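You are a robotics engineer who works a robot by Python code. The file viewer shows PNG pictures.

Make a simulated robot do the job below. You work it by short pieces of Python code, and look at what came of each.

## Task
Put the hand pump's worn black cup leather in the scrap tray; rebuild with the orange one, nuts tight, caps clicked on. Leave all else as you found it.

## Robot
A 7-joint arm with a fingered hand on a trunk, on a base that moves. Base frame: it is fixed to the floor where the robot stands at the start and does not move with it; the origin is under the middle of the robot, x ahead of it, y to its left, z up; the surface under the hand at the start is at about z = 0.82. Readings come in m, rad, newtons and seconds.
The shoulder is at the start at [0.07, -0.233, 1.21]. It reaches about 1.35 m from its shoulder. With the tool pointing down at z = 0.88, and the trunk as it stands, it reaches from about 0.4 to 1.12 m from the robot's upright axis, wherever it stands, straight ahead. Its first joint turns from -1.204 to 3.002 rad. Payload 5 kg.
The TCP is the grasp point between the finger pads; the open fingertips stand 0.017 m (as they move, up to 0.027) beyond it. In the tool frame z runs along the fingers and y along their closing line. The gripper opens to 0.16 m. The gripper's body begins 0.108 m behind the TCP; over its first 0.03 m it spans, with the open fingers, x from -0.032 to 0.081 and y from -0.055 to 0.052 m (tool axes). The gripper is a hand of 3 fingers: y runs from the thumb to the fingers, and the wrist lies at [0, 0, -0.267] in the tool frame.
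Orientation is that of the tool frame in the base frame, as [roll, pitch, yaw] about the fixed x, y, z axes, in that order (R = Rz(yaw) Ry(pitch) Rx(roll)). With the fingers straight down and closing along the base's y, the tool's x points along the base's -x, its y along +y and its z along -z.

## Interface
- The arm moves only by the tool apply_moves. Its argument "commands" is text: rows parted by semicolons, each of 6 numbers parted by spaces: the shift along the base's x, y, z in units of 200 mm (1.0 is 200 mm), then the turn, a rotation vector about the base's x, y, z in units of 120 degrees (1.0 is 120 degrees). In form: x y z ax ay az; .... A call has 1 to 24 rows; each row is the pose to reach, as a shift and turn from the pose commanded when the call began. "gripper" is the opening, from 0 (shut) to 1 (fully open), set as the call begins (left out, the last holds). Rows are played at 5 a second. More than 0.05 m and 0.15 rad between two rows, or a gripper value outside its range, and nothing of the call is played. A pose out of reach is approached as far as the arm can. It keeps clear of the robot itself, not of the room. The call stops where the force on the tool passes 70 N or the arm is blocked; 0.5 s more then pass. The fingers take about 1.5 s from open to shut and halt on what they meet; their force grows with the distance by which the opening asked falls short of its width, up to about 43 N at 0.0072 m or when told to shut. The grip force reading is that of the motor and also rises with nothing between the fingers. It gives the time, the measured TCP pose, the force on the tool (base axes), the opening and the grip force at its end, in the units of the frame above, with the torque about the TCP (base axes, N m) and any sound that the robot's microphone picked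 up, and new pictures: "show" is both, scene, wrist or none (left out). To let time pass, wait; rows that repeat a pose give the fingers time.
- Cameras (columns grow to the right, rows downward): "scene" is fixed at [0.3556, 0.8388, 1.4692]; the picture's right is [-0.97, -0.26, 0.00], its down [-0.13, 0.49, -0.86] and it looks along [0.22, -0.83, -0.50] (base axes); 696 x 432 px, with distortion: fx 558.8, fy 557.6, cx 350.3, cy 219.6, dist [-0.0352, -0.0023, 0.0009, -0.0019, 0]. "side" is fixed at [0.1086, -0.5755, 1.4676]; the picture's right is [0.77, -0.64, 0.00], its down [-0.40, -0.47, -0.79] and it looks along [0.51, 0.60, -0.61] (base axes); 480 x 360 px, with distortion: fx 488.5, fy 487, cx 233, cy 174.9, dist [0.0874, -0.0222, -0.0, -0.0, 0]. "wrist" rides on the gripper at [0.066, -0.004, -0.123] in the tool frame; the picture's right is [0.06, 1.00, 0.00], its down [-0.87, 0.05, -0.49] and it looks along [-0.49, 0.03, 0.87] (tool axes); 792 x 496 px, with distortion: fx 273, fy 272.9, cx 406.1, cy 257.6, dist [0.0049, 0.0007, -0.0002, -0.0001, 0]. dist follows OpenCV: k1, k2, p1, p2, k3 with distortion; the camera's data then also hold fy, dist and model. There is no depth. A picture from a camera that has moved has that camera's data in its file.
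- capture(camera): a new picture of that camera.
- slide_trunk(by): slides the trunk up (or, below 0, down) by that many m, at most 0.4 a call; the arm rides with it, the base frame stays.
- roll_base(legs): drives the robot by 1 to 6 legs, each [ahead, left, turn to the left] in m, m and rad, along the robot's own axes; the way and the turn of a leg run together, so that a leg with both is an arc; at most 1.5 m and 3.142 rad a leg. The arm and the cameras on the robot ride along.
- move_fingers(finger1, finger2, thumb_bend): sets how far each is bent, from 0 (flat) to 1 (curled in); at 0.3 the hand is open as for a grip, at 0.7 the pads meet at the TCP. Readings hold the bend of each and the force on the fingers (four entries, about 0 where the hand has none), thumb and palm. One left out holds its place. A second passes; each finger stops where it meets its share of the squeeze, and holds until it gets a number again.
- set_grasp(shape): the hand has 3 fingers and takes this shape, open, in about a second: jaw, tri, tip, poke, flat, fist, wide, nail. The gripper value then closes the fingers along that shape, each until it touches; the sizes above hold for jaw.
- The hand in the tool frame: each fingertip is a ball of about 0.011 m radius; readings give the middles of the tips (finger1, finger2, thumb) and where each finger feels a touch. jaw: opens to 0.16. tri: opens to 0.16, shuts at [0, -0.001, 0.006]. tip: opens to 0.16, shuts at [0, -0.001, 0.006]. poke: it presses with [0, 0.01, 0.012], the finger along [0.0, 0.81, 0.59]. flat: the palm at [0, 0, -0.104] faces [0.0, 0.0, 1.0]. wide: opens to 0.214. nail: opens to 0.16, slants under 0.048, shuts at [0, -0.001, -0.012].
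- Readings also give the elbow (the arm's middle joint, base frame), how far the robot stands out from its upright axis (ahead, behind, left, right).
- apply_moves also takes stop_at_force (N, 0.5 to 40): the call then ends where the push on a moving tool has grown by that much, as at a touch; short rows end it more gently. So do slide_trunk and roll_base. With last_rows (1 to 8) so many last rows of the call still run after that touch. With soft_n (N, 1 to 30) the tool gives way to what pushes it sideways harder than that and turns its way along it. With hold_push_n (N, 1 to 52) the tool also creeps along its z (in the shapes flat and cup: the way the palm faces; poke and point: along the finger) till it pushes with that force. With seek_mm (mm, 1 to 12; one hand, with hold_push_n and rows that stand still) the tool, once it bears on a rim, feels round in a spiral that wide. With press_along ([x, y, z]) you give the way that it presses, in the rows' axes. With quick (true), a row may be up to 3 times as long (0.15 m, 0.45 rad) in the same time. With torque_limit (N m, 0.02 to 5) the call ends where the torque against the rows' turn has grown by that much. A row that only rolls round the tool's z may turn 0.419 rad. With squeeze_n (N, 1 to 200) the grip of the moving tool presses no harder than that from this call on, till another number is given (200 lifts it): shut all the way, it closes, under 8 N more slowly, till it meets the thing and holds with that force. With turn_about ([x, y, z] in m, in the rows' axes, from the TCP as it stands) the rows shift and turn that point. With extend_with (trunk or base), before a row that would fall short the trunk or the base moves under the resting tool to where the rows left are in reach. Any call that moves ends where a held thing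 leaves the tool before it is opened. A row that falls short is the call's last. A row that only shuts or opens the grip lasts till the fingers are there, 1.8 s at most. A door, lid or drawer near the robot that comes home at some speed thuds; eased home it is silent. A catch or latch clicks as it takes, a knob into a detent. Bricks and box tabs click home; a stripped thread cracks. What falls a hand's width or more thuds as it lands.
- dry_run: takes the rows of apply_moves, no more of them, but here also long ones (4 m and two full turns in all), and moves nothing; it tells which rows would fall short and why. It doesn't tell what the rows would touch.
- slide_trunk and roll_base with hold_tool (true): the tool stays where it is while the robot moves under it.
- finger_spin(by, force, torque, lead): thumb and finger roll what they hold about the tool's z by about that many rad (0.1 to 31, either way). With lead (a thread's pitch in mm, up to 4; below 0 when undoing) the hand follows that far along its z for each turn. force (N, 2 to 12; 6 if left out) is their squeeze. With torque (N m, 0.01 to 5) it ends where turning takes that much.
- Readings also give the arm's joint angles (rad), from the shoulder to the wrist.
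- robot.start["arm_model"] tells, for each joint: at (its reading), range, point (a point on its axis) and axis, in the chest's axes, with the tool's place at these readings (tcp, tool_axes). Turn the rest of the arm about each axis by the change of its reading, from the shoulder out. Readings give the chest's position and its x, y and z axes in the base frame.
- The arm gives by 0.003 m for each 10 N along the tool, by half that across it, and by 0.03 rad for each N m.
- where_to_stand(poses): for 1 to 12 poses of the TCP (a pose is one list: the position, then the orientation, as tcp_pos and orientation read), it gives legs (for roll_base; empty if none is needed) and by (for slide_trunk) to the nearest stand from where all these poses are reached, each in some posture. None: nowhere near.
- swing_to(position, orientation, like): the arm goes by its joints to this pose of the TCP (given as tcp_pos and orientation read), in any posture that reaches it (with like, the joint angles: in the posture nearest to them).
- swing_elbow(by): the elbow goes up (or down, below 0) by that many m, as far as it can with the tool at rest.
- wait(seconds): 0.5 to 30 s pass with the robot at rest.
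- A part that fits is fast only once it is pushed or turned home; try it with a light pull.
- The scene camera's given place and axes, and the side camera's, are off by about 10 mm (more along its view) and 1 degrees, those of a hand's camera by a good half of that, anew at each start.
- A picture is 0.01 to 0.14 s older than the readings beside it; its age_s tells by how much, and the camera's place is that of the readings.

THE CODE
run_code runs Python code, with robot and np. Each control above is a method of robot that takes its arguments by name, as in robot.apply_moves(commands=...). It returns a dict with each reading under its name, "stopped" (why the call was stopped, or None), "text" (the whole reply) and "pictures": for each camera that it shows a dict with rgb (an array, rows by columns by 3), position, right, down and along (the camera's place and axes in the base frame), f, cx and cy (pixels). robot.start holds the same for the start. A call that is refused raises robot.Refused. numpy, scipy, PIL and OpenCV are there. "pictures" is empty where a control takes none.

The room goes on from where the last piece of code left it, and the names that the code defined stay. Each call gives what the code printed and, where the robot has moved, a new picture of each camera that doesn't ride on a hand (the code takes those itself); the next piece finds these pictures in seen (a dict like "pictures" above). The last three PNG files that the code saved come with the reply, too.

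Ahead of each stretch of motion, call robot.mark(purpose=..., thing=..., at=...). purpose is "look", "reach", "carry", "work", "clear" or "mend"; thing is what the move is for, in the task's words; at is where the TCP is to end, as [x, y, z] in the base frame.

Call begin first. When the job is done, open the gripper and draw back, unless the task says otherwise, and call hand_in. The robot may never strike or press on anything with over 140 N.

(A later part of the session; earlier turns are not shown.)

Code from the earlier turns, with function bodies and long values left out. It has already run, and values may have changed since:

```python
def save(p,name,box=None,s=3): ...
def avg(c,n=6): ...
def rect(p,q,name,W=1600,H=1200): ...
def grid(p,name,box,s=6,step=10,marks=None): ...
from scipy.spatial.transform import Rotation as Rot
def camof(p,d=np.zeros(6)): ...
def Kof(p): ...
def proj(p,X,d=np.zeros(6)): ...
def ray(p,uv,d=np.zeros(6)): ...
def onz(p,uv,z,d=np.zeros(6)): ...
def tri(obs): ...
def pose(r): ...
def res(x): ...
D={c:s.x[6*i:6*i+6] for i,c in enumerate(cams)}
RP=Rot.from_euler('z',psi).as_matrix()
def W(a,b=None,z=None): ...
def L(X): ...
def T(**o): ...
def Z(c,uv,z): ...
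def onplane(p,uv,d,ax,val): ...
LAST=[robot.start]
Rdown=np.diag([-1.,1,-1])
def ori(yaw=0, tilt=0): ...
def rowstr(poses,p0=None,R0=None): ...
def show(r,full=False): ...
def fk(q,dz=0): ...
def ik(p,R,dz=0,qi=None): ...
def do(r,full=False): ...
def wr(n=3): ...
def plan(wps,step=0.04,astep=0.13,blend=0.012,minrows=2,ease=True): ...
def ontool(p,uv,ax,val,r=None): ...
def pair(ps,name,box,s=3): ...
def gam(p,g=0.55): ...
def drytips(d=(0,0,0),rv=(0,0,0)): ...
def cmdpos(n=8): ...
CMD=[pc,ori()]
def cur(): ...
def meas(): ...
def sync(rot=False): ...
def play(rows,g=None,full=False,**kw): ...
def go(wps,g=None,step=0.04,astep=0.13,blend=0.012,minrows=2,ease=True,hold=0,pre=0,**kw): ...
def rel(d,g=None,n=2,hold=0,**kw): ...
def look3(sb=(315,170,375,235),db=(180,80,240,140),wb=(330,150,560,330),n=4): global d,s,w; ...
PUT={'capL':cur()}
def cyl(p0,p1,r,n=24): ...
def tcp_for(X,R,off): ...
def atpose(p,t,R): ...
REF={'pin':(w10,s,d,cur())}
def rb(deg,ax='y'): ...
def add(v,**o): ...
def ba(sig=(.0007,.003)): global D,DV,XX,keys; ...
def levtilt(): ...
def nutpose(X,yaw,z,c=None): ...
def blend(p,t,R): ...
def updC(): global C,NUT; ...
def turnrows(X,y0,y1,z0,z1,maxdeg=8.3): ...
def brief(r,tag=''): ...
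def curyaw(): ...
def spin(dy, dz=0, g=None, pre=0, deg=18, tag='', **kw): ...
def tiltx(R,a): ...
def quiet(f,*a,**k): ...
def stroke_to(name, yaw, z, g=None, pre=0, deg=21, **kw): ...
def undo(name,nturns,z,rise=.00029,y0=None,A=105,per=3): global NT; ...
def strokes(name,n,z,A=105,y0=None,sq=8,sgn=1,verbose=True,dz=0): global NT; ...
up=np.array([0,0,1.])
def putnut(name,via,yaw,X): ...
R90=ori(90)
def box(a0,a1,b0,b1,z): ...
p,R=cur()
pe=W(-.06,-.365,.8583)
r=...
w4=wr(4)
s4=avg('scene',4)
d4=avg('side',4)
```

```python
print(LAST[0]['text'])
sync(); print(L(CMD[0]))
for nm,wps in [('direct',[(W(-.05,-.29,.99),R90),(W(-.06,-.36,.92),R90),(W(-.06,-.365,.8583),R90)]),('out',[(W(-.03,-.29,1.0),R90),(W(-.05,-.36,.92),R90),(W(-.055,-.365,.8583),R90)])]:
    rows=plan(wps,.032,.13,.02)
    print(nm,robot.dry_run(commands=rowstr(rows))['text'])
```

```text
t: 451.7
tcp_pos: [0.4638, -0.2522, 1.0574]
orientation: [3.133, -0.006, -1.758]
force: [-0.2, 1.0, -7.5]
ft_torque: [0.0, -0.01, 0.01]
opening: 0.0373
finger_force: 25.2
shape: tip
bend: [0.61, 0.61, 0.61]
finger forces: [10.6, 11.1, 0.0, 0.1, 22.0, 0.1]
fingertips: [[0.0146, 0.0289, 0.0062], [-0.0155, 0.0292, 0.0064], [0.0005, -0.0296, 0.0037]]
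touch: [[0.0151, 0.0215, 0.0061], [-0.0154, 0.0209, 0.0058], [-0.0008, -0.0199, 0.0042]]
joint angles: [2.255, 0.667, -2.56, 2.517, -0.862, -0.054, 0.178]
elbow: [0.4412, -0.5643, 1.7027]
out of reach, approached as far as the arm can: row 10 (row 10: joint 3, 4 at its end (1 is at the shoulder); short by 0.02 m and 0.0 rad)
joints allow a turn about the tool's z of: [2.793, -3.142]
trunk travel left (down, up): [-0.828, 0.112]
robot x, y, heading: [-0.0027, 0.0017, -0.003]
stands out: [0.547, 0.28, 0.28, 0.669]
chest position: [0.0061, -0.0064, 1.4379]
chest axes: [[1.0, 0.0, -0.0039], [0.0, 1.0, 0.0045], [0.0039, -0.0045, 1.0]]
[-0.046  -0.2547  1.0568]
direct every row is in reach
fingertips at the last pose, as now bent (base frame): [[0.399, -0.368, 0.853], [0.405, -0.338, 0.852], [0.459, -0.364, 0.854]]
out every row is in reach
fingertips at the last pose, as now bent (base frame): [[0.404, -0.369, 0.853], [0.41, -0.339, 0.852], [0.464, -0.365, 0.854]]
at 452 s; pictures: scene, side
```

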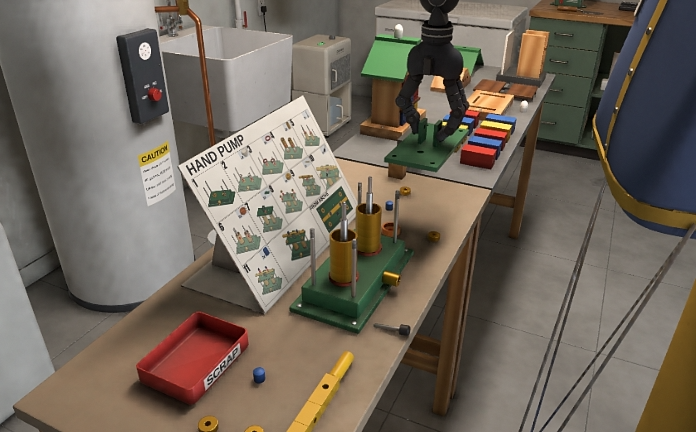

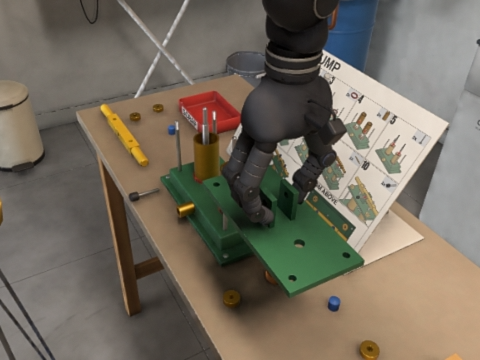

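```python
def play(rows,g=None,full=False,check=True,**kw):
    if check:
        t=robot.dry_run(commands=rowstr(rows))['text']
        if not t.startswith('every row is in reach'): raise RuntimeError('not moved: '+t)
    if g is not None: kw['gripper']=float(np.clip(g/0.16,0,1))
    turn=Rot.from_matrix(rows[-1][1]@CMD[1].T).magnitude()>0.004
    r=do(robot.apply_moves(commands=rowstr(rows),**kw),full)
    if 'out of reach' in r['text'] and not r['stopped']: r['stopped']='short'
    if r['stopped'] or any(k in kw for k in ['hold_push_n','soft_n','seek_mm']):
        CMD[1]=rows[-1][1]; sync(turn and bool(r['stopped']) or 'soft_n' in kw); print('    cmd',L(CMD[0]))
    else: CMD[0]=np.array(rows[-1][0]);CMD[1]=rows[-1][1]
    return r
def show(r,full=False):
    std=('t:','tcp_pos','orientation','force:','ft_torque','opening','finger_force','shape','bend','joint angles','elbow','trunk travel','robot x','stands out','chest','joints allow','finger forces','fingertips')
    for l in r['text'].split('\n'):
        if full or not l.startswith(std): print('   ',l)
def brief(r,tag=''):
    p,R=pose(r);e=Rot.from_matrix(RP.T@R@Rdown).as_euler('xyz',degrees=True)
    snd=[l for l in r['text'].split('\n') if l.startswith('heard')]
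    print(tag,'t',r['t'],L(p),'rpy',e.round(1),'F',(np.array(r['force'])@RP).round(1),'Tq',(np.array(r['ft_torque'])@RP).round(2),'op',r['opening'],'ff',[r['finger forces'][i] for i in (0,1,4)],'y',[round(x[1]*1000,1) for x in r['fingertips']],r['stopped'] or '',snd or '')
CMD[1]=R90
pe=W(-.06,-.365,.8583)
r=go([(W(-.048,-.29,.99),R90),(W(-.06,-.362,.92),R90),(pe+up*.014,R90)],step=.032,blend=.015); brief(r)
if not r['stopped']:
    r=go([(pe-up*.004,R90)],step=.004,ease=False,stop_at_force=4); brief(r)
w4=wr(4);s4=avg('scene',4);d4=avg('side',4)
save(gam(w4,.7),'a.png',None,1.5)
grid(gam(s4,.7),'b.png',(365,125,505,265),6)
```

```text
touch: [[0.0152, 0.0221, 0.0061], [-0.0149, 0.0213, 0.0062], [0.0, -0.0197, 0.0044]]
 t 454.0 [-0.0603 -0.3652  0.8713] rpy [ 0.5  0.3 90. ] F [-0.6  0.4 -6.8] Tq [0.03 0.08 0.  ] op 0.0373 ff [10.7, 11.0, 22.1] y [28.9, 29.2, -29.6]  
    touch: [[0.0148, 0.021, 0.0059], [-0.0156, 0.0212, 0.006], [0.0004, -0.0205, 0.0042]]
    stopped in row 5: the force on the tool changed by as much as was asked; the commanded pose now lies on the row's line, as far along as the tool got
    cmd [-0.06   -0.3651  0.8616]
 t 455.5 [-0.0592 -0.3649  0.862 ] rpy [ 0.5  0.3 90. ] F [-0.3 -0.2 -5.8] Tq [-0.04 -0.01  0.02] op 0.0377 ff [11.3, 11.4, 23.1] y [28.9, 29.2, -29.6] stopped in row 5: the force on the tool changed by as much as was asked; the commanded pose now lies on the row's line, as far along as the tool got
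at 456 s; pictures: scene, side, a.png, b.png
```

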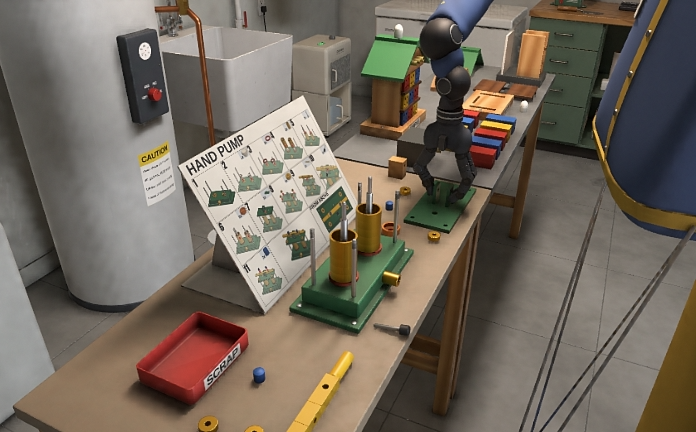

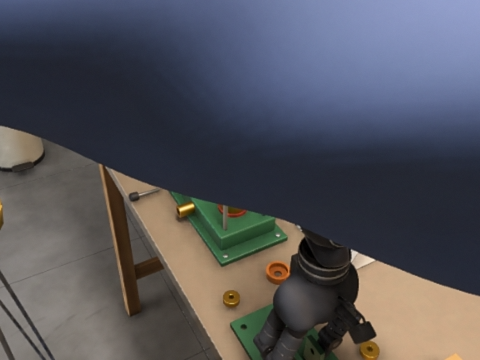

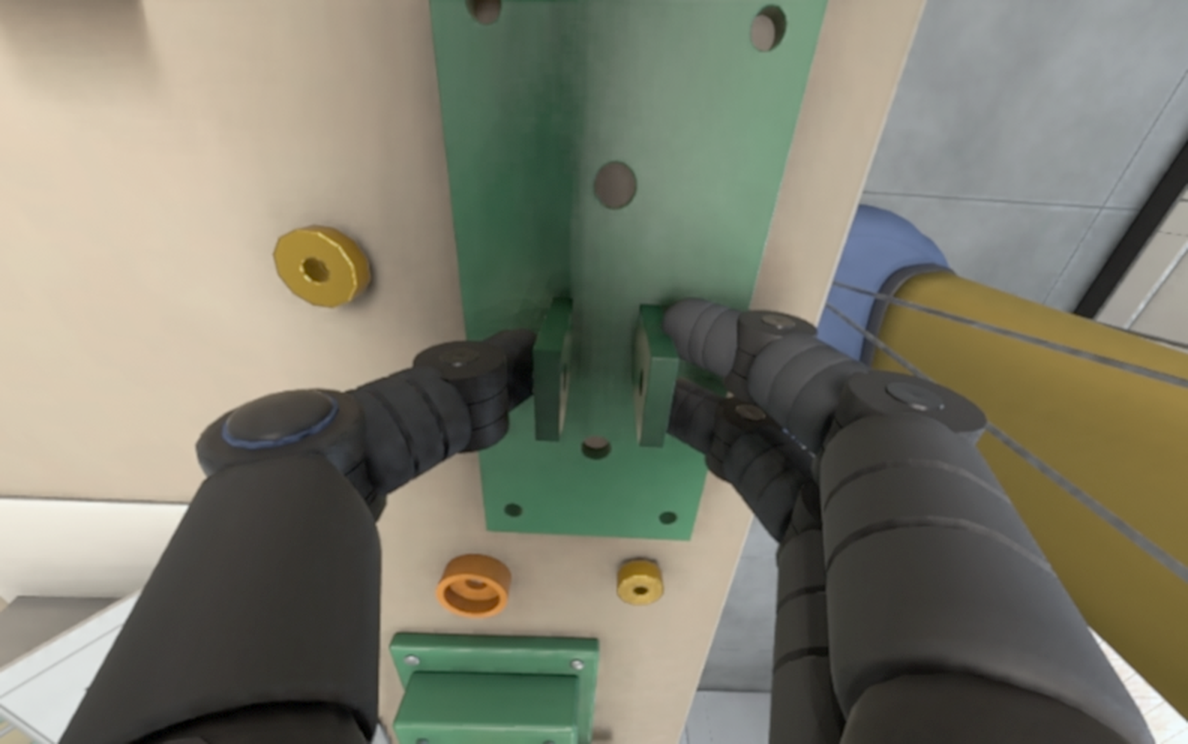

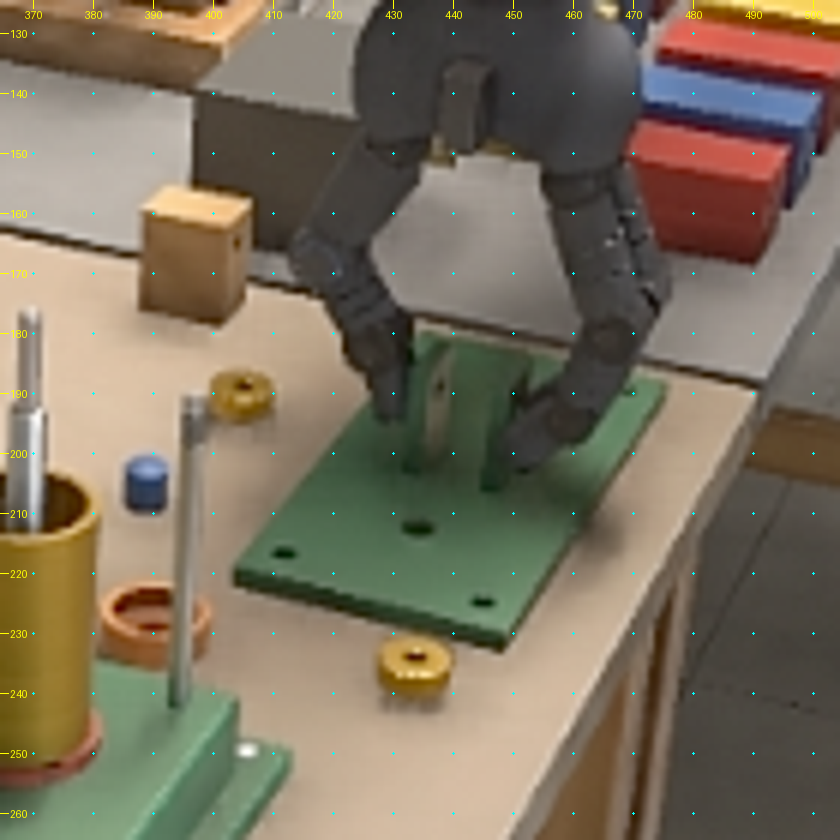

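```python
r=rel([0,0,-.0025],n=2,hold=1); brief(r)
PUT['plate']=cur(); REF['plate_table']=(wr(4),avg('scene',4),avg('side',4),LAST[0],cur())
p,R=cur()
robot.mark(purpose='clear',thing='top plate',at=[float(x) for x in p+up*.045])
r=go([(p+up*.045,R)],g=.058,pre=2,step=.025,ease=False); brief(r)
REF['plate_above']=(wr(4),avg('scene',4),avg('side',4),LAST[0],cur())
robot.mark(purpose='reach',thing='piston with the worn cup leather',at=[float(x) for x in W(.001,.056,1.0)])
r=go([(W(-.04,-.30,.98),R),(W(-.005,-.16,1.056),R),(W(.002,.056,1.056),R)],g=.034,step=.04,blend=.02); brief(r)
w4=wr(6)
save(gam(w4,.7),'a.png',None,1.5)
grid(gam(w4,.5),'b.png',(340,30,480,290),4)
```

```text
touch: [[0.0148, 0.0214, 0.0062], [-0.015, 0.0227, 0.006], [-0.0001, -0.0202, 0.0039]]
 t 456.2 [-0.0597 -0.3648  0.8617] rpy [ 0.5  0.3 90. ] F [ 1.1  1.1 -0.9] Tq [-0.03  0.01  0.01] op 0.0377 ff [11.2, 11.5, 23.8] y [28.9, 29.2, -29.6]  
 t 459.1 [-0.0596 -0.365   0.9047] rpy [ 0.4  0.2 90. ] F [ 0.1 -0.2  0.4] Tq [-0.04  0.01  0.  ] op 0.0571 ff [0.0, 0.1, 0.0] y [39.1, 39.2, -41.3]  
 t 462.3 [0.001  0.0565 1.0555] rpy [ 0.4  0.5 89.9] F [ 1.2 -0.3 -0.1] Tq [-0.    0.01 -0.01] op 0.0351 ff [0.0, 0.1, 0.1] y [26.5, 26.4, -28.9]
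at 462 s; pictures: scene, side, a.png, b.png
```

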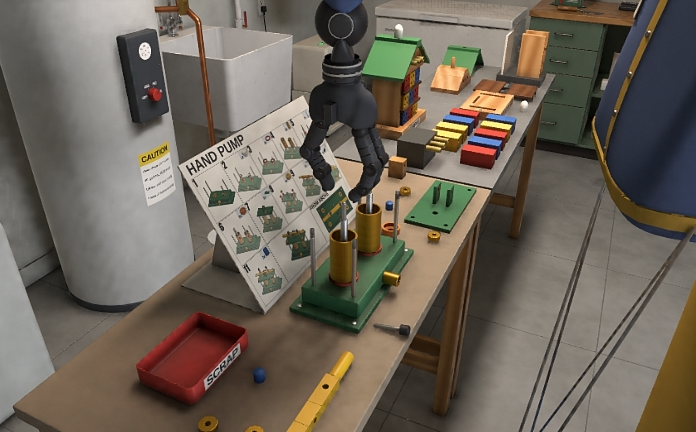

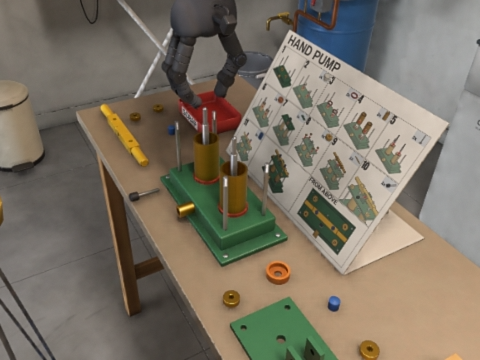

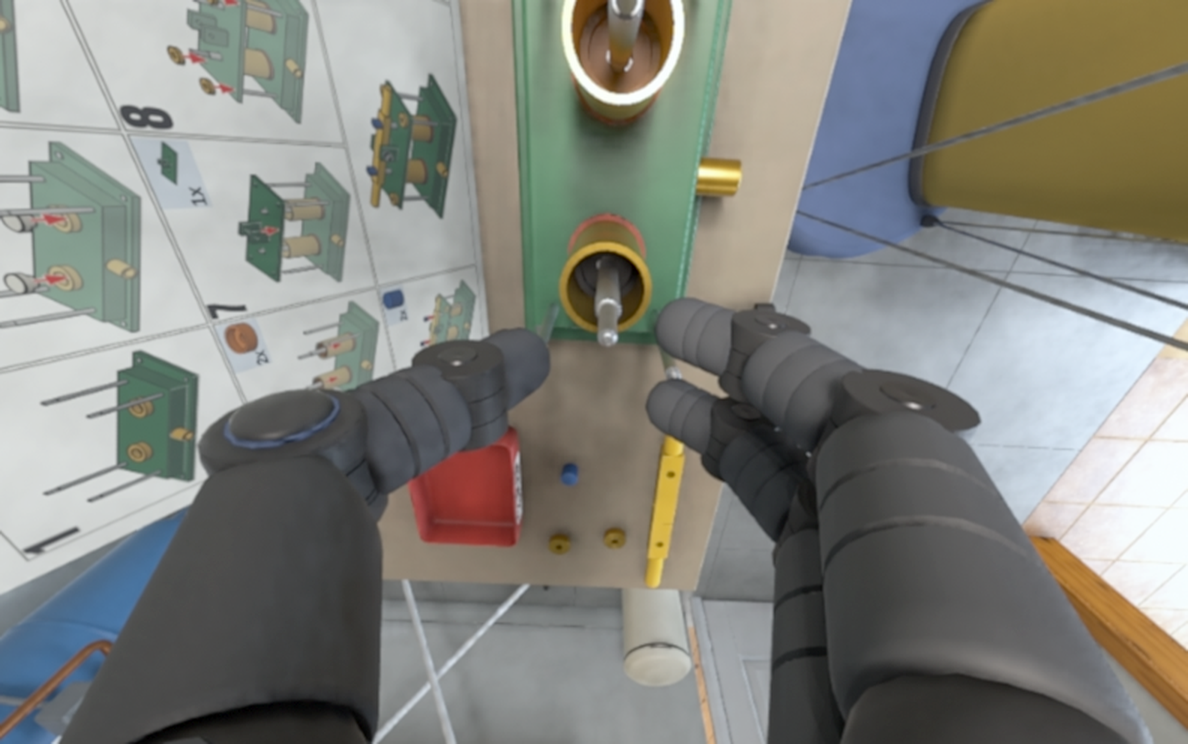

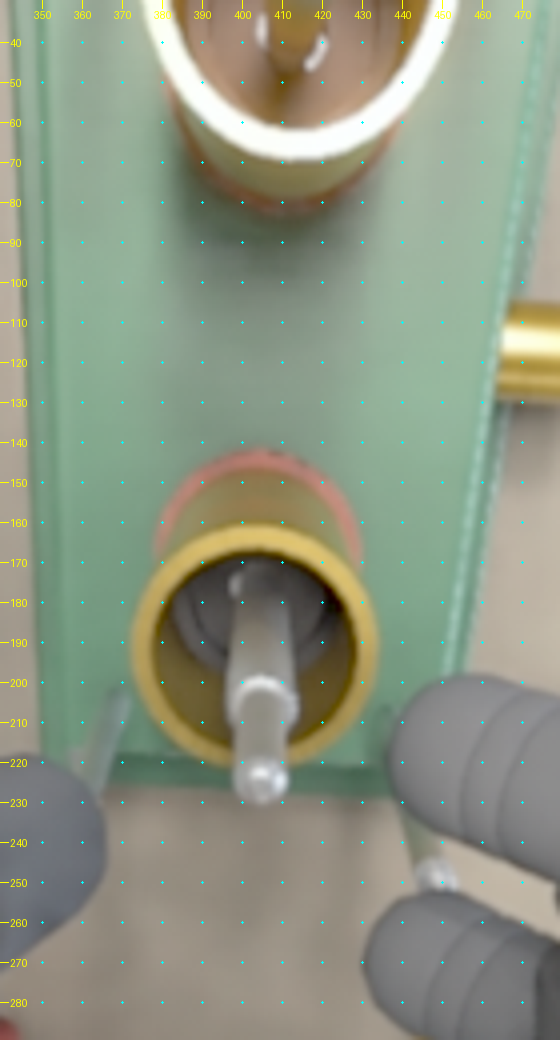

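```python
s4=avg('scene',8);d4=avg('side',8)
REF['open']=(w4,s4,d4,LAST[0],cur())
print(L(onz(w4,[404.5,224.5],1.0225,D['wrist'])),L(onz(w4,[404.8,205.5],.990,D['wrist'])))
print([L(onz(w4,uv,.959,D['wrist'])) for uv in ([372.3,191],[434,191.5],[403.5,160.6],[377.3,191],[428.5,191.5],[403.5,166.6])])
def prof(p,v,u0,u1):
    print(v,[(u,int(p['rgb'][v,u].mean())) for u in range(u0,u1)])
grid(gam(w4,.6),'a.png',(365,140,445,240),10,step=5)
grid(gam(s4,.7),'b.png',(320,165,405,295),8,step=5)
print(robot.start['arm_model'])
```

```text
[0.002  0.0578 1.0225] [0.002  0.0569 0.99  ]
[array([0.0283, 0.057 , 0.959 ]), array([-0.0215,  0.0544,  0.959 ]), array([0.0045, 0.032 , 0.959 ]), array([0.0243, 0.0567, 0.959 ]), array([-0.0171,  0.0546,  0.959 ]), array([0.0042, 0.0364, 0.959 ])]
{'at': [2.31937, 0.34575, -1.69122, 1.95826, -1.42646, 0.69935, 1.62054], 'range': [[-1.15192, 2.96706], [-0.40143, 2.56563], [-2.56563, 2.56563], [0.03491, 2.51327], [-1.46608, 1.46608], [-2.00713, 2.00713], [-3.00197, 3.00197]], 'point': [[0.0652, -0.1424, 0.0011], [0.0652, -0.2303, 0.0013], [0.1809, -0.2872, 0.1098], [0.4633, -0.3846, 0.3682], [0.5106, 0.0379, 0.3445], [0.5716, 0.0407, 0.2728], [0.572, 0.0405, 0.2178]], 'axis': [[0.0, -1.0, 0.0024], [0.6834, -0.0017, -0.73], [0.6868, -0.3374, 0.6438], [-0.6488, 0.1148, 0.7523], [0.7597, 0.0406, 0.649], [-0.0499, 0.9987, -0.0042], [0.0071, -0.0038, -1.0]], 'slides': [False, False, False, False, False, False, False], 'tcp': [0.5735, 0.0397, 0.0061], 'tool_axes': [[-1.0, -0.0002, -0.0071], [-0.0002, 1.0, -0.0038], [0.0071, -0.0038, -1.0]]}
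at 462 s; pictures: a.png, b.png
```

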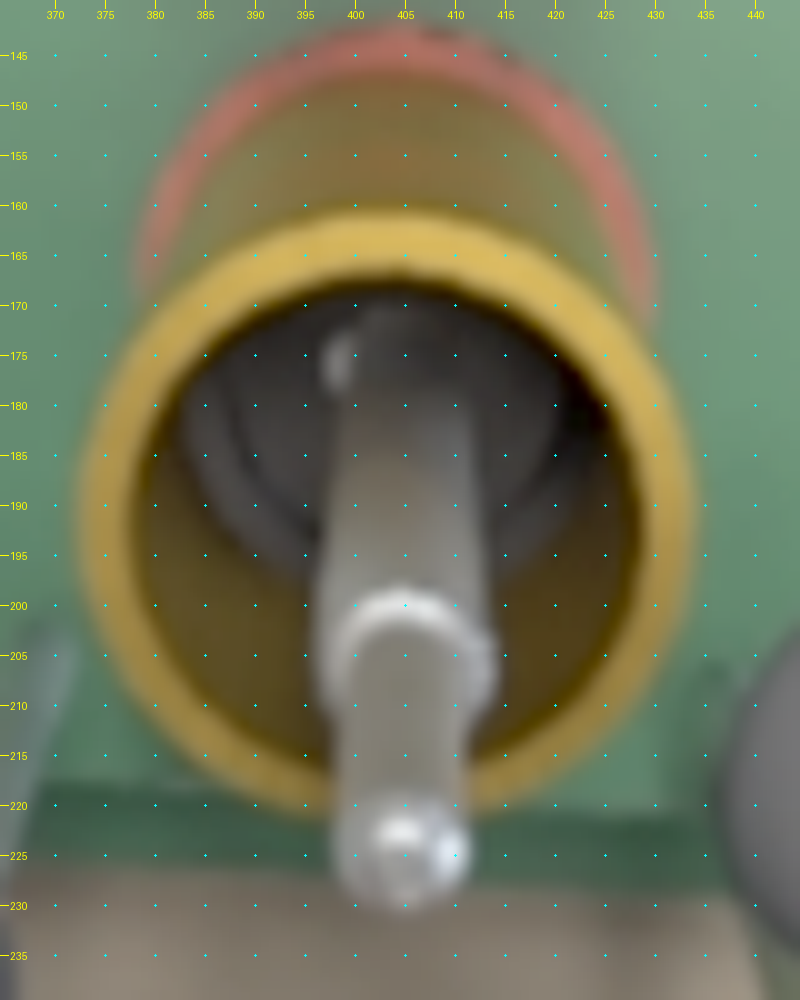

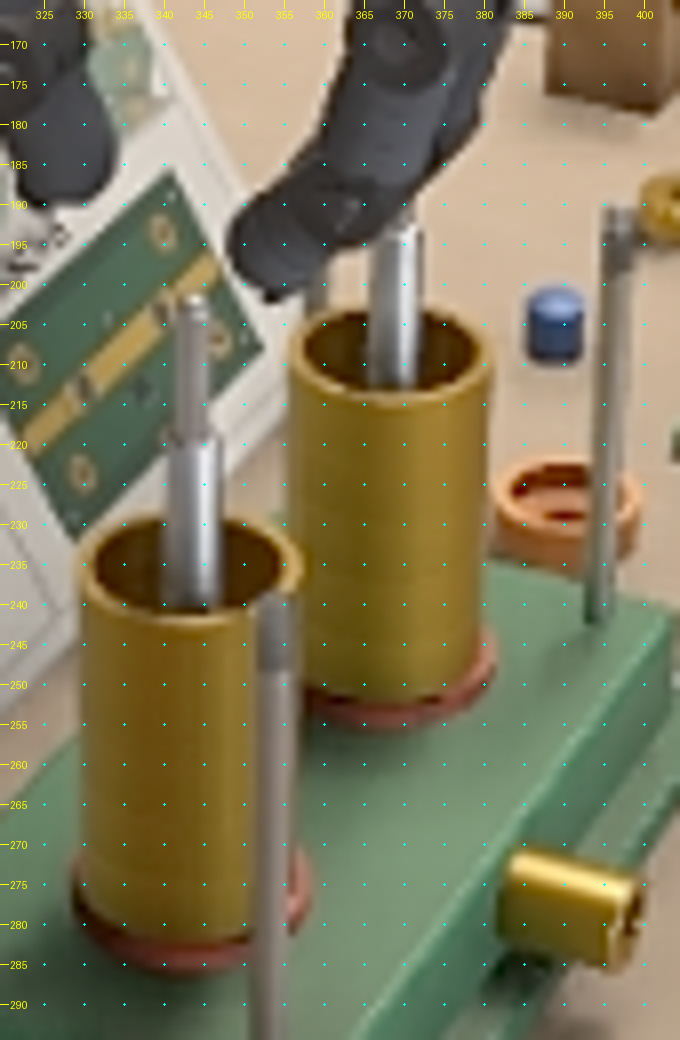

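```python
robot.mark(purpose='reach',thing='left piston rod',at=[float(x) for x in W(.006,.056,.987)])
r=go([(W(.006,.056,1.03),R90),(W(.006,.056,.987),R90)],g=.024,step=.022,squeeze_n=6); brief(r)
w5=wr(6)
grid(gam(w5,.6),'a.png',(350,180,470,310),8,step=5)
print(r['bend'])
```

```text
t 463.7 [0.0039 0.0552 0.9847] rpy [ 0.4  0.3 89.9] F [ 0.  -0.1 -1.3] Tq [ 0.04 -0.02  0.  ] op 0.0229 ff [0.1, 0.1, 0.0] y [22.3, 19.9, -22.9]  
[0.64, 0.65, 0.64]
at 464 s; pictures: scene, side, a.png
```

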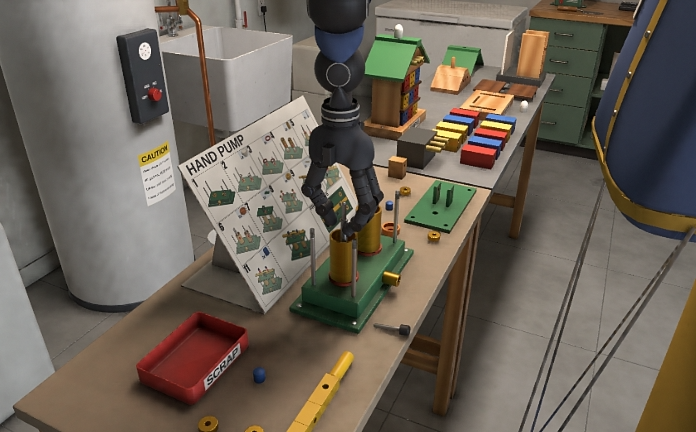

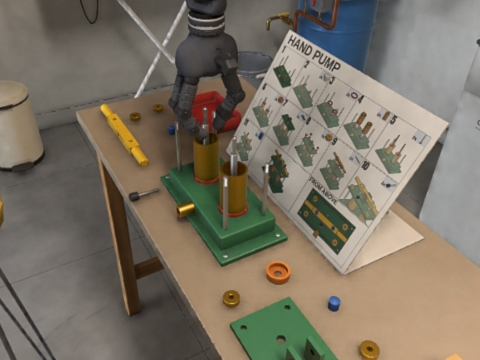

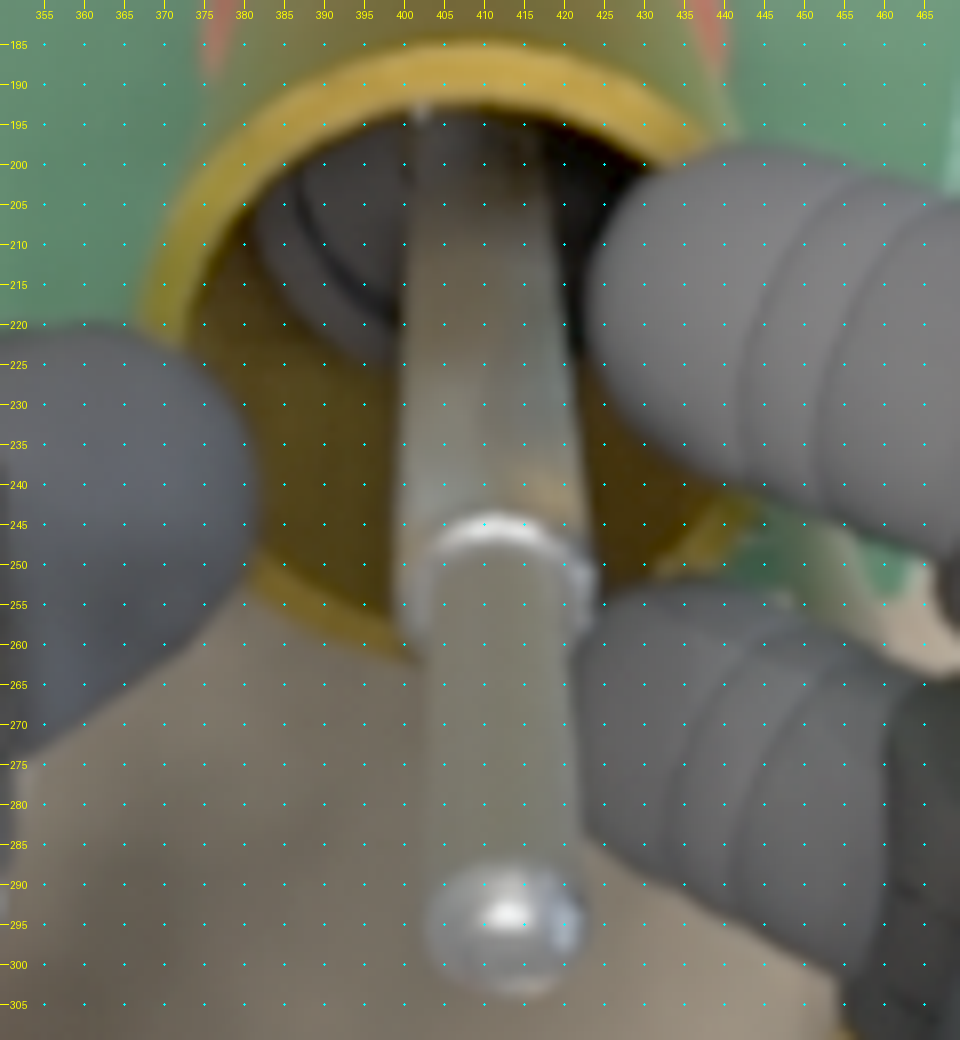

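```python
for z in (.985,.987):
    print(z,ontool(w5,[[398.7,254],[423.8,254.5],[411.5,243.7]],2,z-.990),ontool(w5,[[402.7,295.5],[422.5,296],[412.6,296.5]],2,z-1.0225),ontool(w5,[[367,222],[408,184.5],[373,222],[408,192.3]],2,z-.959),sep='\n')
print(ontool(w5,[[443,217.3],[435.5,272]],2,.006))
```

```text
0.985
[[-0.0021 -0.0031 -0.005 ]
 [-0.0015  0.0092 -0.005 ]
 [ 0.004   0.0028 -0.005 ]]
[[-0.0021 -0.0006 -0.0375]
 [-0.0018  0.0071 -0.0375]
 [-0.0023  0.0033 -0.0375]]
[[ 0.0005 -0.0226  0.026 ]
 [ 0.0239 -0.0002  0.026 ]
 [ 0.0008 -0.0191  0.026 ]
 [ 0.0196  0.      0.026 ]]
0.987
[[-0.0032 -0.0031 -0.003 ]
 [-0.0027  0.0094 -0.003 ]
 [ 0.003   0.0029 -0.003 ]]
[[-0.0036 -0.0005 -0.0355]
 [-0.0034  0.0073 -0.0355]
 [-0.0039  0.0034 -0.0355]]
[[-0.0003 -0.0229  0.028 ]
 [ 0.0233 -0.0002  0.028 ]
 [-0.0001 -0.0193  0.028 ]
 [ 0.019   0.0001  0.028 ]]
[[ 0.0141  0.0179  0.006 ]
 [-0.0184  0.018   0.006 ]]
at 464 s; pictures: none, as the robot has not moved
```

```python
r=do(robot.move_fingers(finger1=.718,finger2=.718,thumb_bend=.70)); brief(r); print(r['bend'],r['fingertips'])
w6=wr(6)
grid(gam(w6,.6),'a.png',(350,180,470,310),8,step=5)
```

```text
mean force: [0.11, -0.37, -0.12]
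 t 465.0 [0.0041 0.0553 0.9849] rpy [ 0.4  0.3 89.9] F [-0.1 -0.1 -0.1] Tq [-0.01  0.02 -0.02] op 0.0148 ff [0.1, 0.2, 0.0] y [13.8, 13.9, -13.2]  
[0.69, 0.69, 0.7] [[0.0155, 0.0138, 0.0056], [-0.015, 0.0139, 0.0068], [0.0003, -0.0132, 0.0049]]
at 465 s; pictures: scene, side, a.png
```

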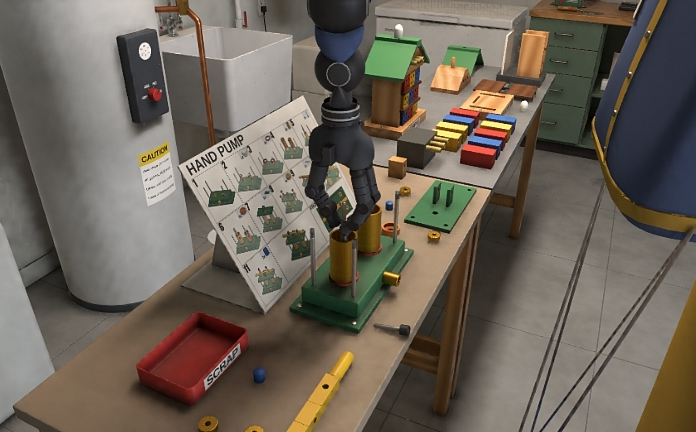

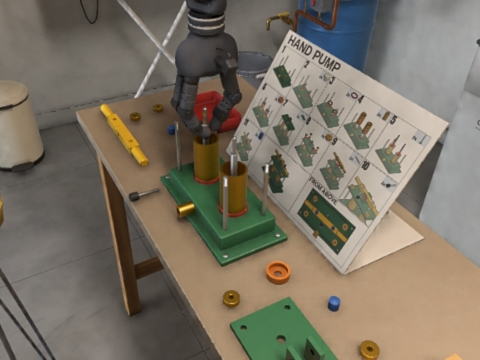

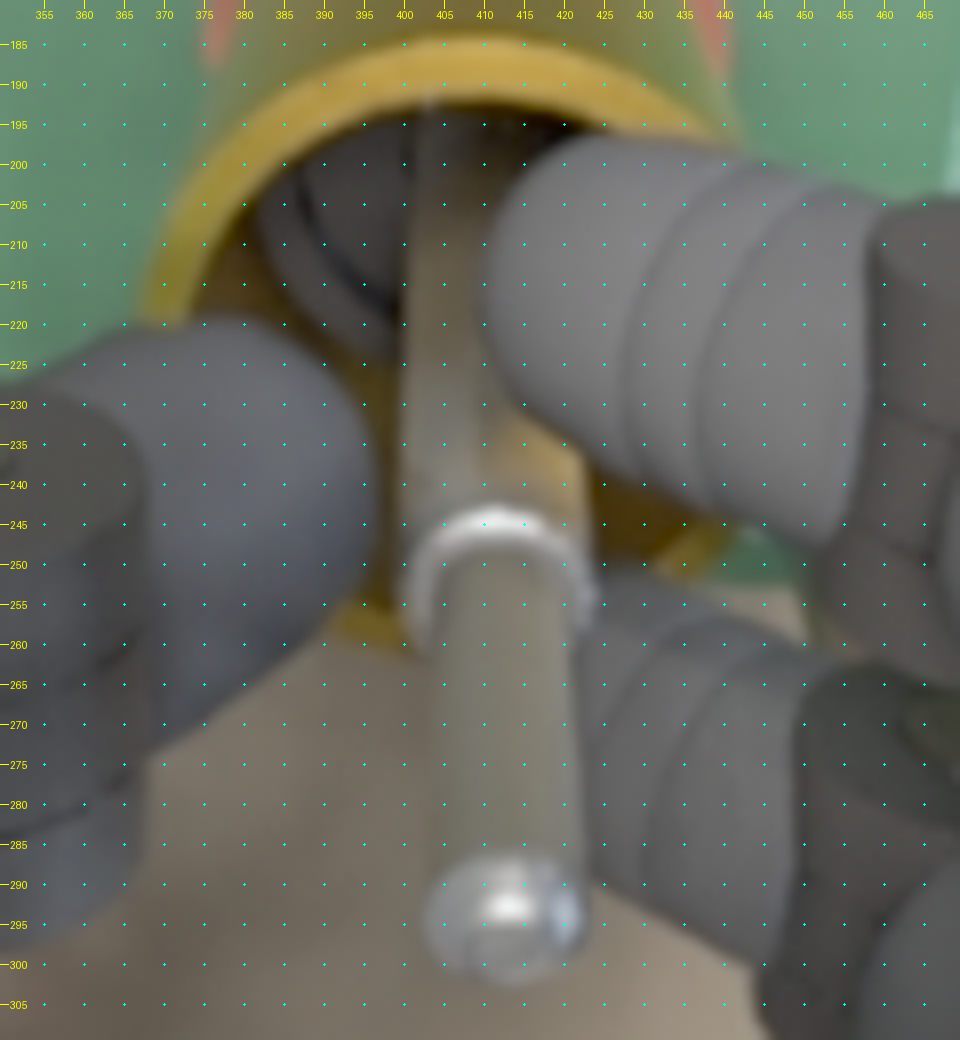

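```python
r=do(robot.wait(seconds=.6),True); brief(r); print(r['bend'],r['fingertips'])
```

```text
t: 465.6
    tcp_pos: [0.5718, 0.0426, 0.9849]
    orientation: [3.135, -0.006, -1.761]
    force: [-0.3, 0.5, 0.1]
    mean force: [-0.11, 0.09, 0.39]
    ft_torque: [0.0, 0.01, -0.01]
    opening: 0.0115
    finger_force: 0.9
    shape: fingers
    bend: [0.71, 0.71, 0.7]
    finger forces: [0.4, 0.8, 0.1, 0.0, 0.4, 0.0]
    fingertips: [[0.0156, 0.009, 0.0047], [-0.0146, 0.0086, 0.0044], [0.0003, -0.0132, 0.0049]]
    touch: [[0.0052, 0.0076, 0.0054], [-0.0063, 0.0064, 0.0052], [-0.0004, -0.0012, 0.0055]]
    joint angles: [1.759, 0.248, -2.0, 2.07, -1.155, -0.012, 0.398]
    elbow: [0.6153, -0.3374, 1.526]
    trunk travel left (down, up): [-0.826, 0.114]
    robot x, y, heading: [-0.0027, 0.0017, -0.003]
    stands out: [0.698, 0.28, 0.28, 0.43]
    chest position: [0.0079, -0.0025, 1.4366]
    chest axes: [[1.0, 0.0, -0.0047], [0.0, 1.0, 0.0021], [0.0047, -0.0021, 1.0]]
 t 465.6 [0.0041 0.0553 0.9849] rpy [ 0.4  0.3 89.9] F [-0.4  0.4  0.1] Tq [-0.    0.01 -0.01] op 0.0115 ff [0.4, 0.8, 0.4] y [9.0, 8.6, -13.2]  
[0.71, 0.71, 0.7] [[0.0156, 0.009, 0.0047], [-0.0146, 0.0086, 0.0044], [0.0003, -0.0132, 0.0049]]
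at 466 s; pictures: scene, side
```

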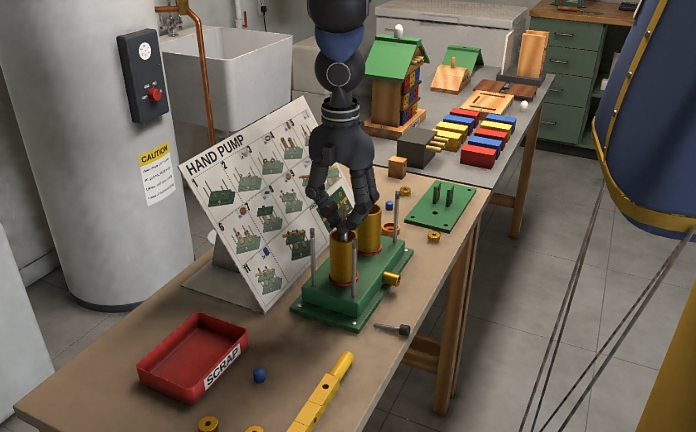

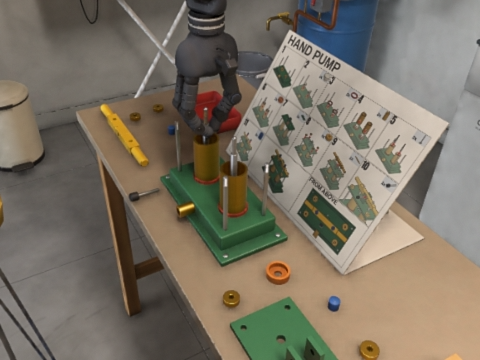

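```python
r=do(robot.move_fingers(finger1=.73,finger2=.73,thumb_bend=.707)); brief(r); print(r['bend'],r['fingertips'],r['finger_force'])
w6=wr(6)
grid(gam(w6,.6),'a.png',(350,180,470,310),8,step=5)
```

```text
mean force: [0.05, -0.03, 0.02]
    touch: [[0.0063, 0.0038, 0.0019], [-0.0063, 0.0056, 0.0039], [0.0026, -0.001, 0.005]]
 t 466.5 [0.0041 0.0553 0.9849] rpy [ 0.4  0.3 89.9] F [0.7 0.5 1.2] Tq [ 0.   -0.01  0.  ] op 0.006 ff [2.3, 1.7, 1.5] y [3.8, 5.3, -10.0]  
[0.73, 0.72, 0.7] [[0.0146, 0.0038, 0.0033], [-0.0152, 0.0053, 0.0028], [-0.0002, -0.01, 0.0054]] 2.4
at 467 s; pictures: scene, side, a.png
```

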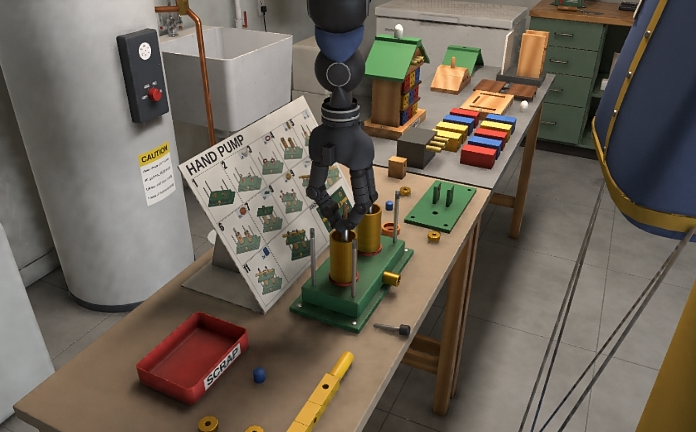

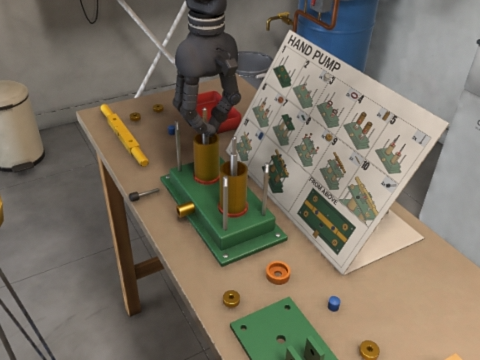

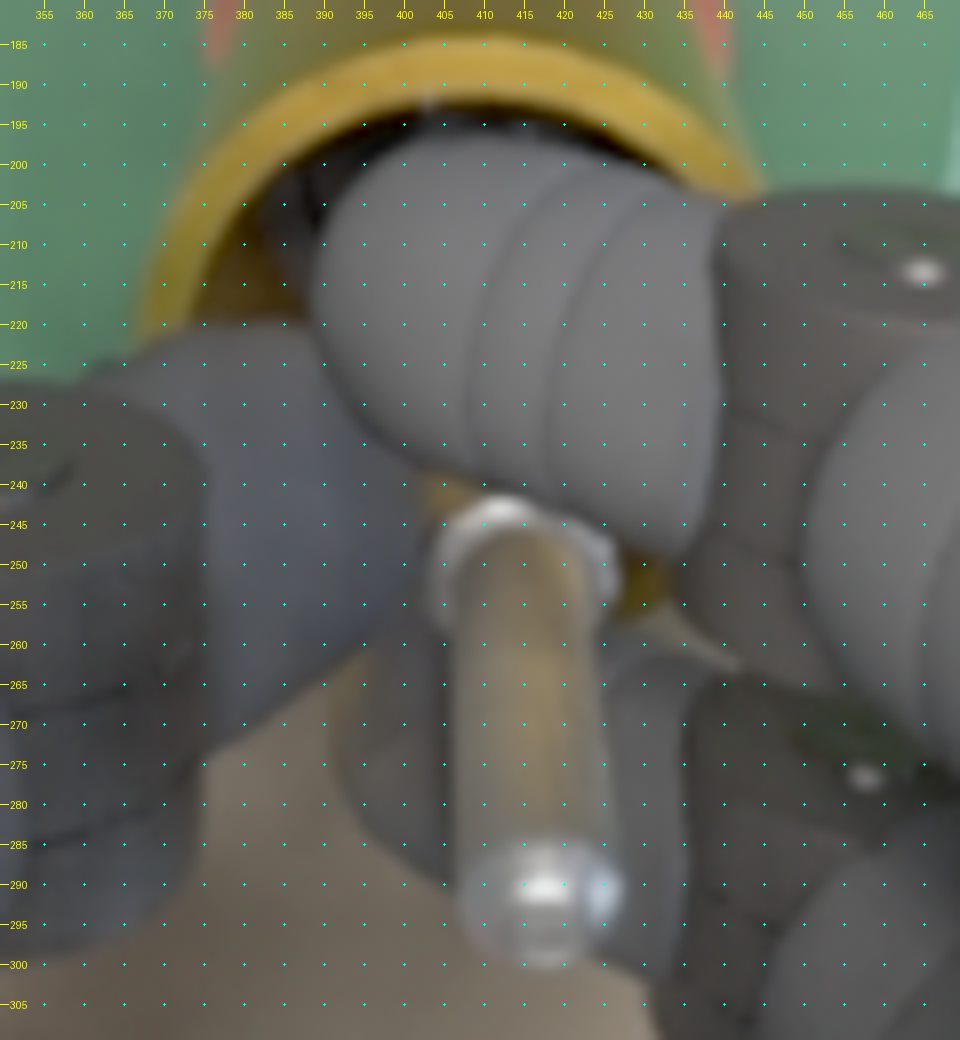

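```python
robot.mark(purpose='carry',thing='left piston with the worn cup leather',at=[float(x) for x in W(-.01,.22,.912)])
r=rel([0,0,.012],n=3,hold=1); brief(r); print(r['bend'],r['fingertips'],r['finger_force'])
w7=wr(6);s7=avg('scene',4)
pair([gam(w6,.6),gam(w7,.6)],'a.png',(360,180,460,310),7)
pair([gam(s4,.7),gam(s7,.7)],'b.png',(315,175,385,295),7)
```

```text
stopped in row 4: the held thing left the tool; the commanded pose is now the measured one
    cmd [0.0048 0.0558 0.9983]
 t 468.0 [0.0042 0.0554 0.9976] rpy [ 0.4  0.3 89.9] F [-0.2  0.1 -0.2] Tq [ 0.02 -0.01  0.  ] op 0.0081 ff [0.0, 0.1, 0.0] y [4.3, 4.5, -11.9] stopped in row 4: the held thing left the tool; the commanded pose is now the measured one 
[0.73, 0.73, 0.7] [[0.0151, 0.0043, 0.0018], [-0.0154, 0.0045, 0.002], [-0.0005, -0.0119, 0.005]] 0.2
at 468 s; pictures: scene, side, a.png, b.png
```

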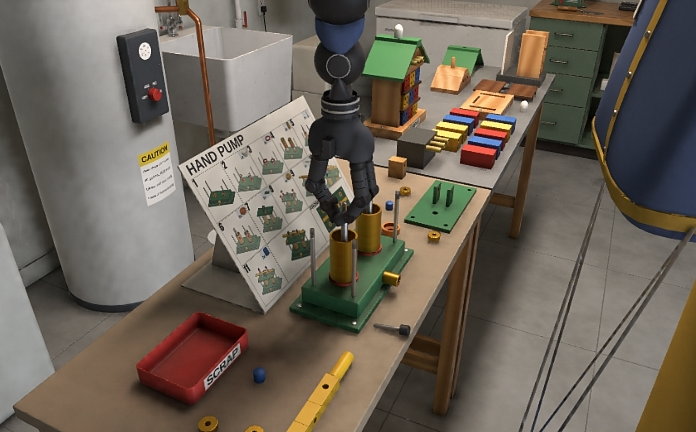

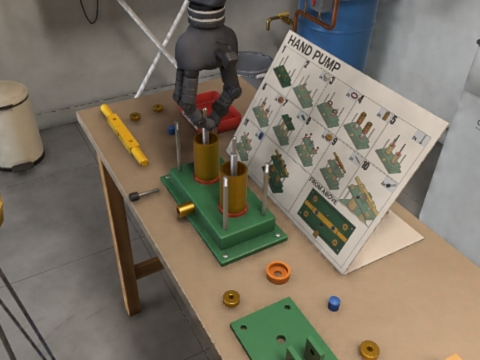

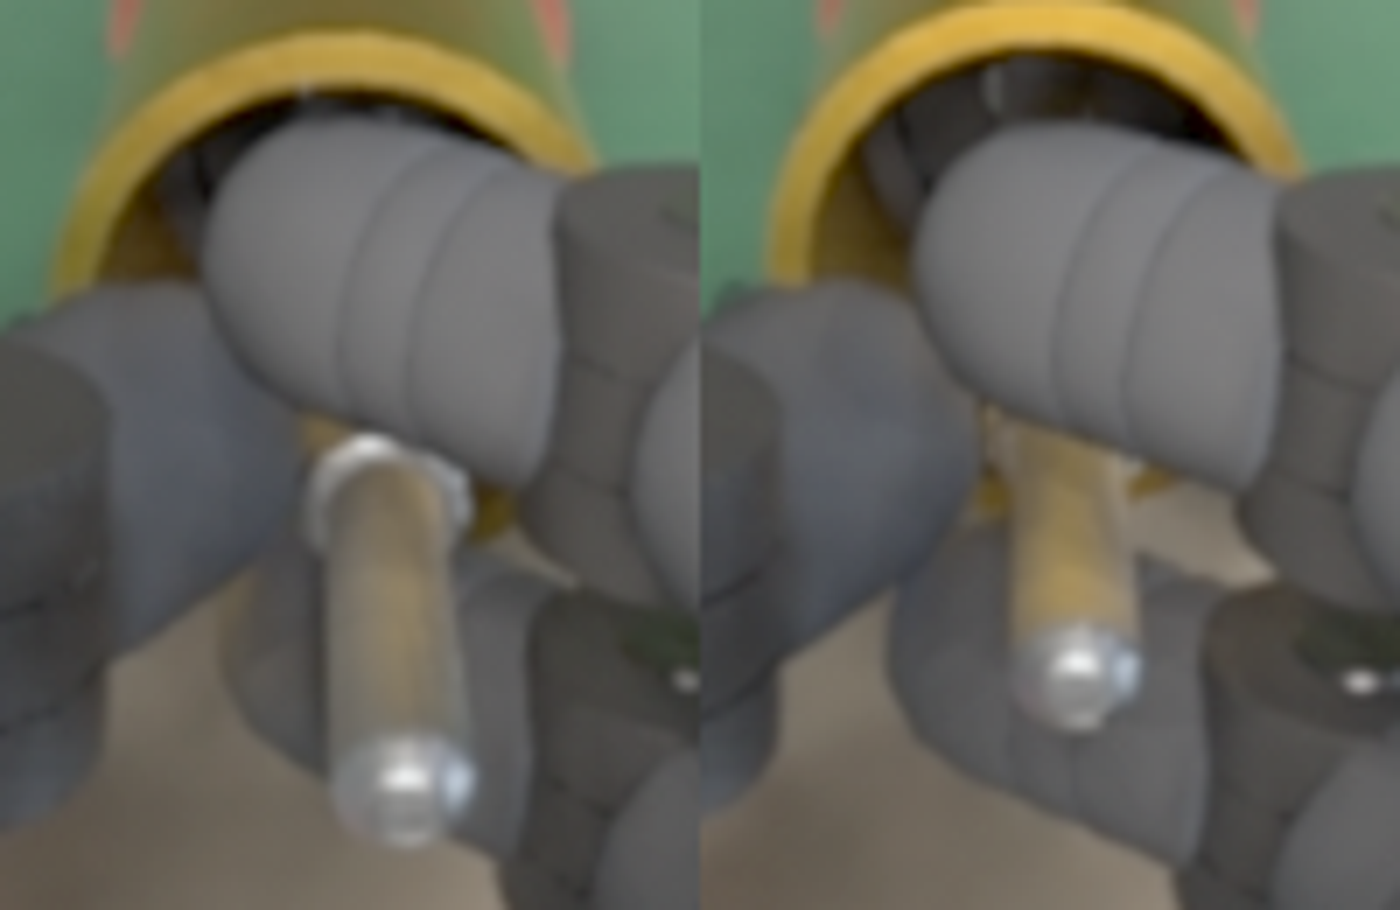

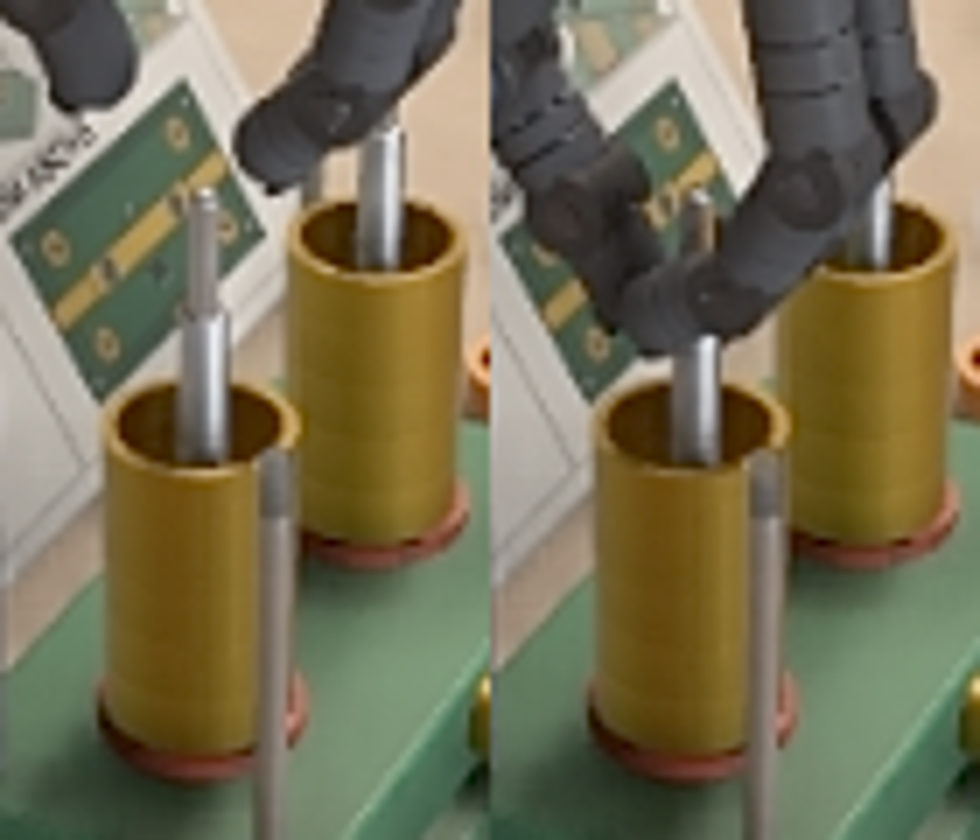

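```python
CMD[1]=R90
pg=W(.0022,.0475,.9838)
robot.mark(purpose='mend',thing='left piston rod',at=[float(x) for x in pg])
r=go([(pg,R90)],g=.024,pre=3,step=.008,squeeze_n=10); brief(r); print(r['shape'])
w5=wr(6)
grid(gam(w5,.6),'a.png',(350,190,470,330),7,step=5)
```

```text
t 469.8 [0.0019 0.0484 0.9826] rpy [ 0.4  0.3 89.9] F [ 0.8 -0.3  0. ] Tq [-0.01 -0.02  0.02] op 0.0244 ff [0.0, 0.0, 0.0] y [21.9, 21.6, -24.1]  
tip
at 470 s; pictures: scene, side, a.png
```

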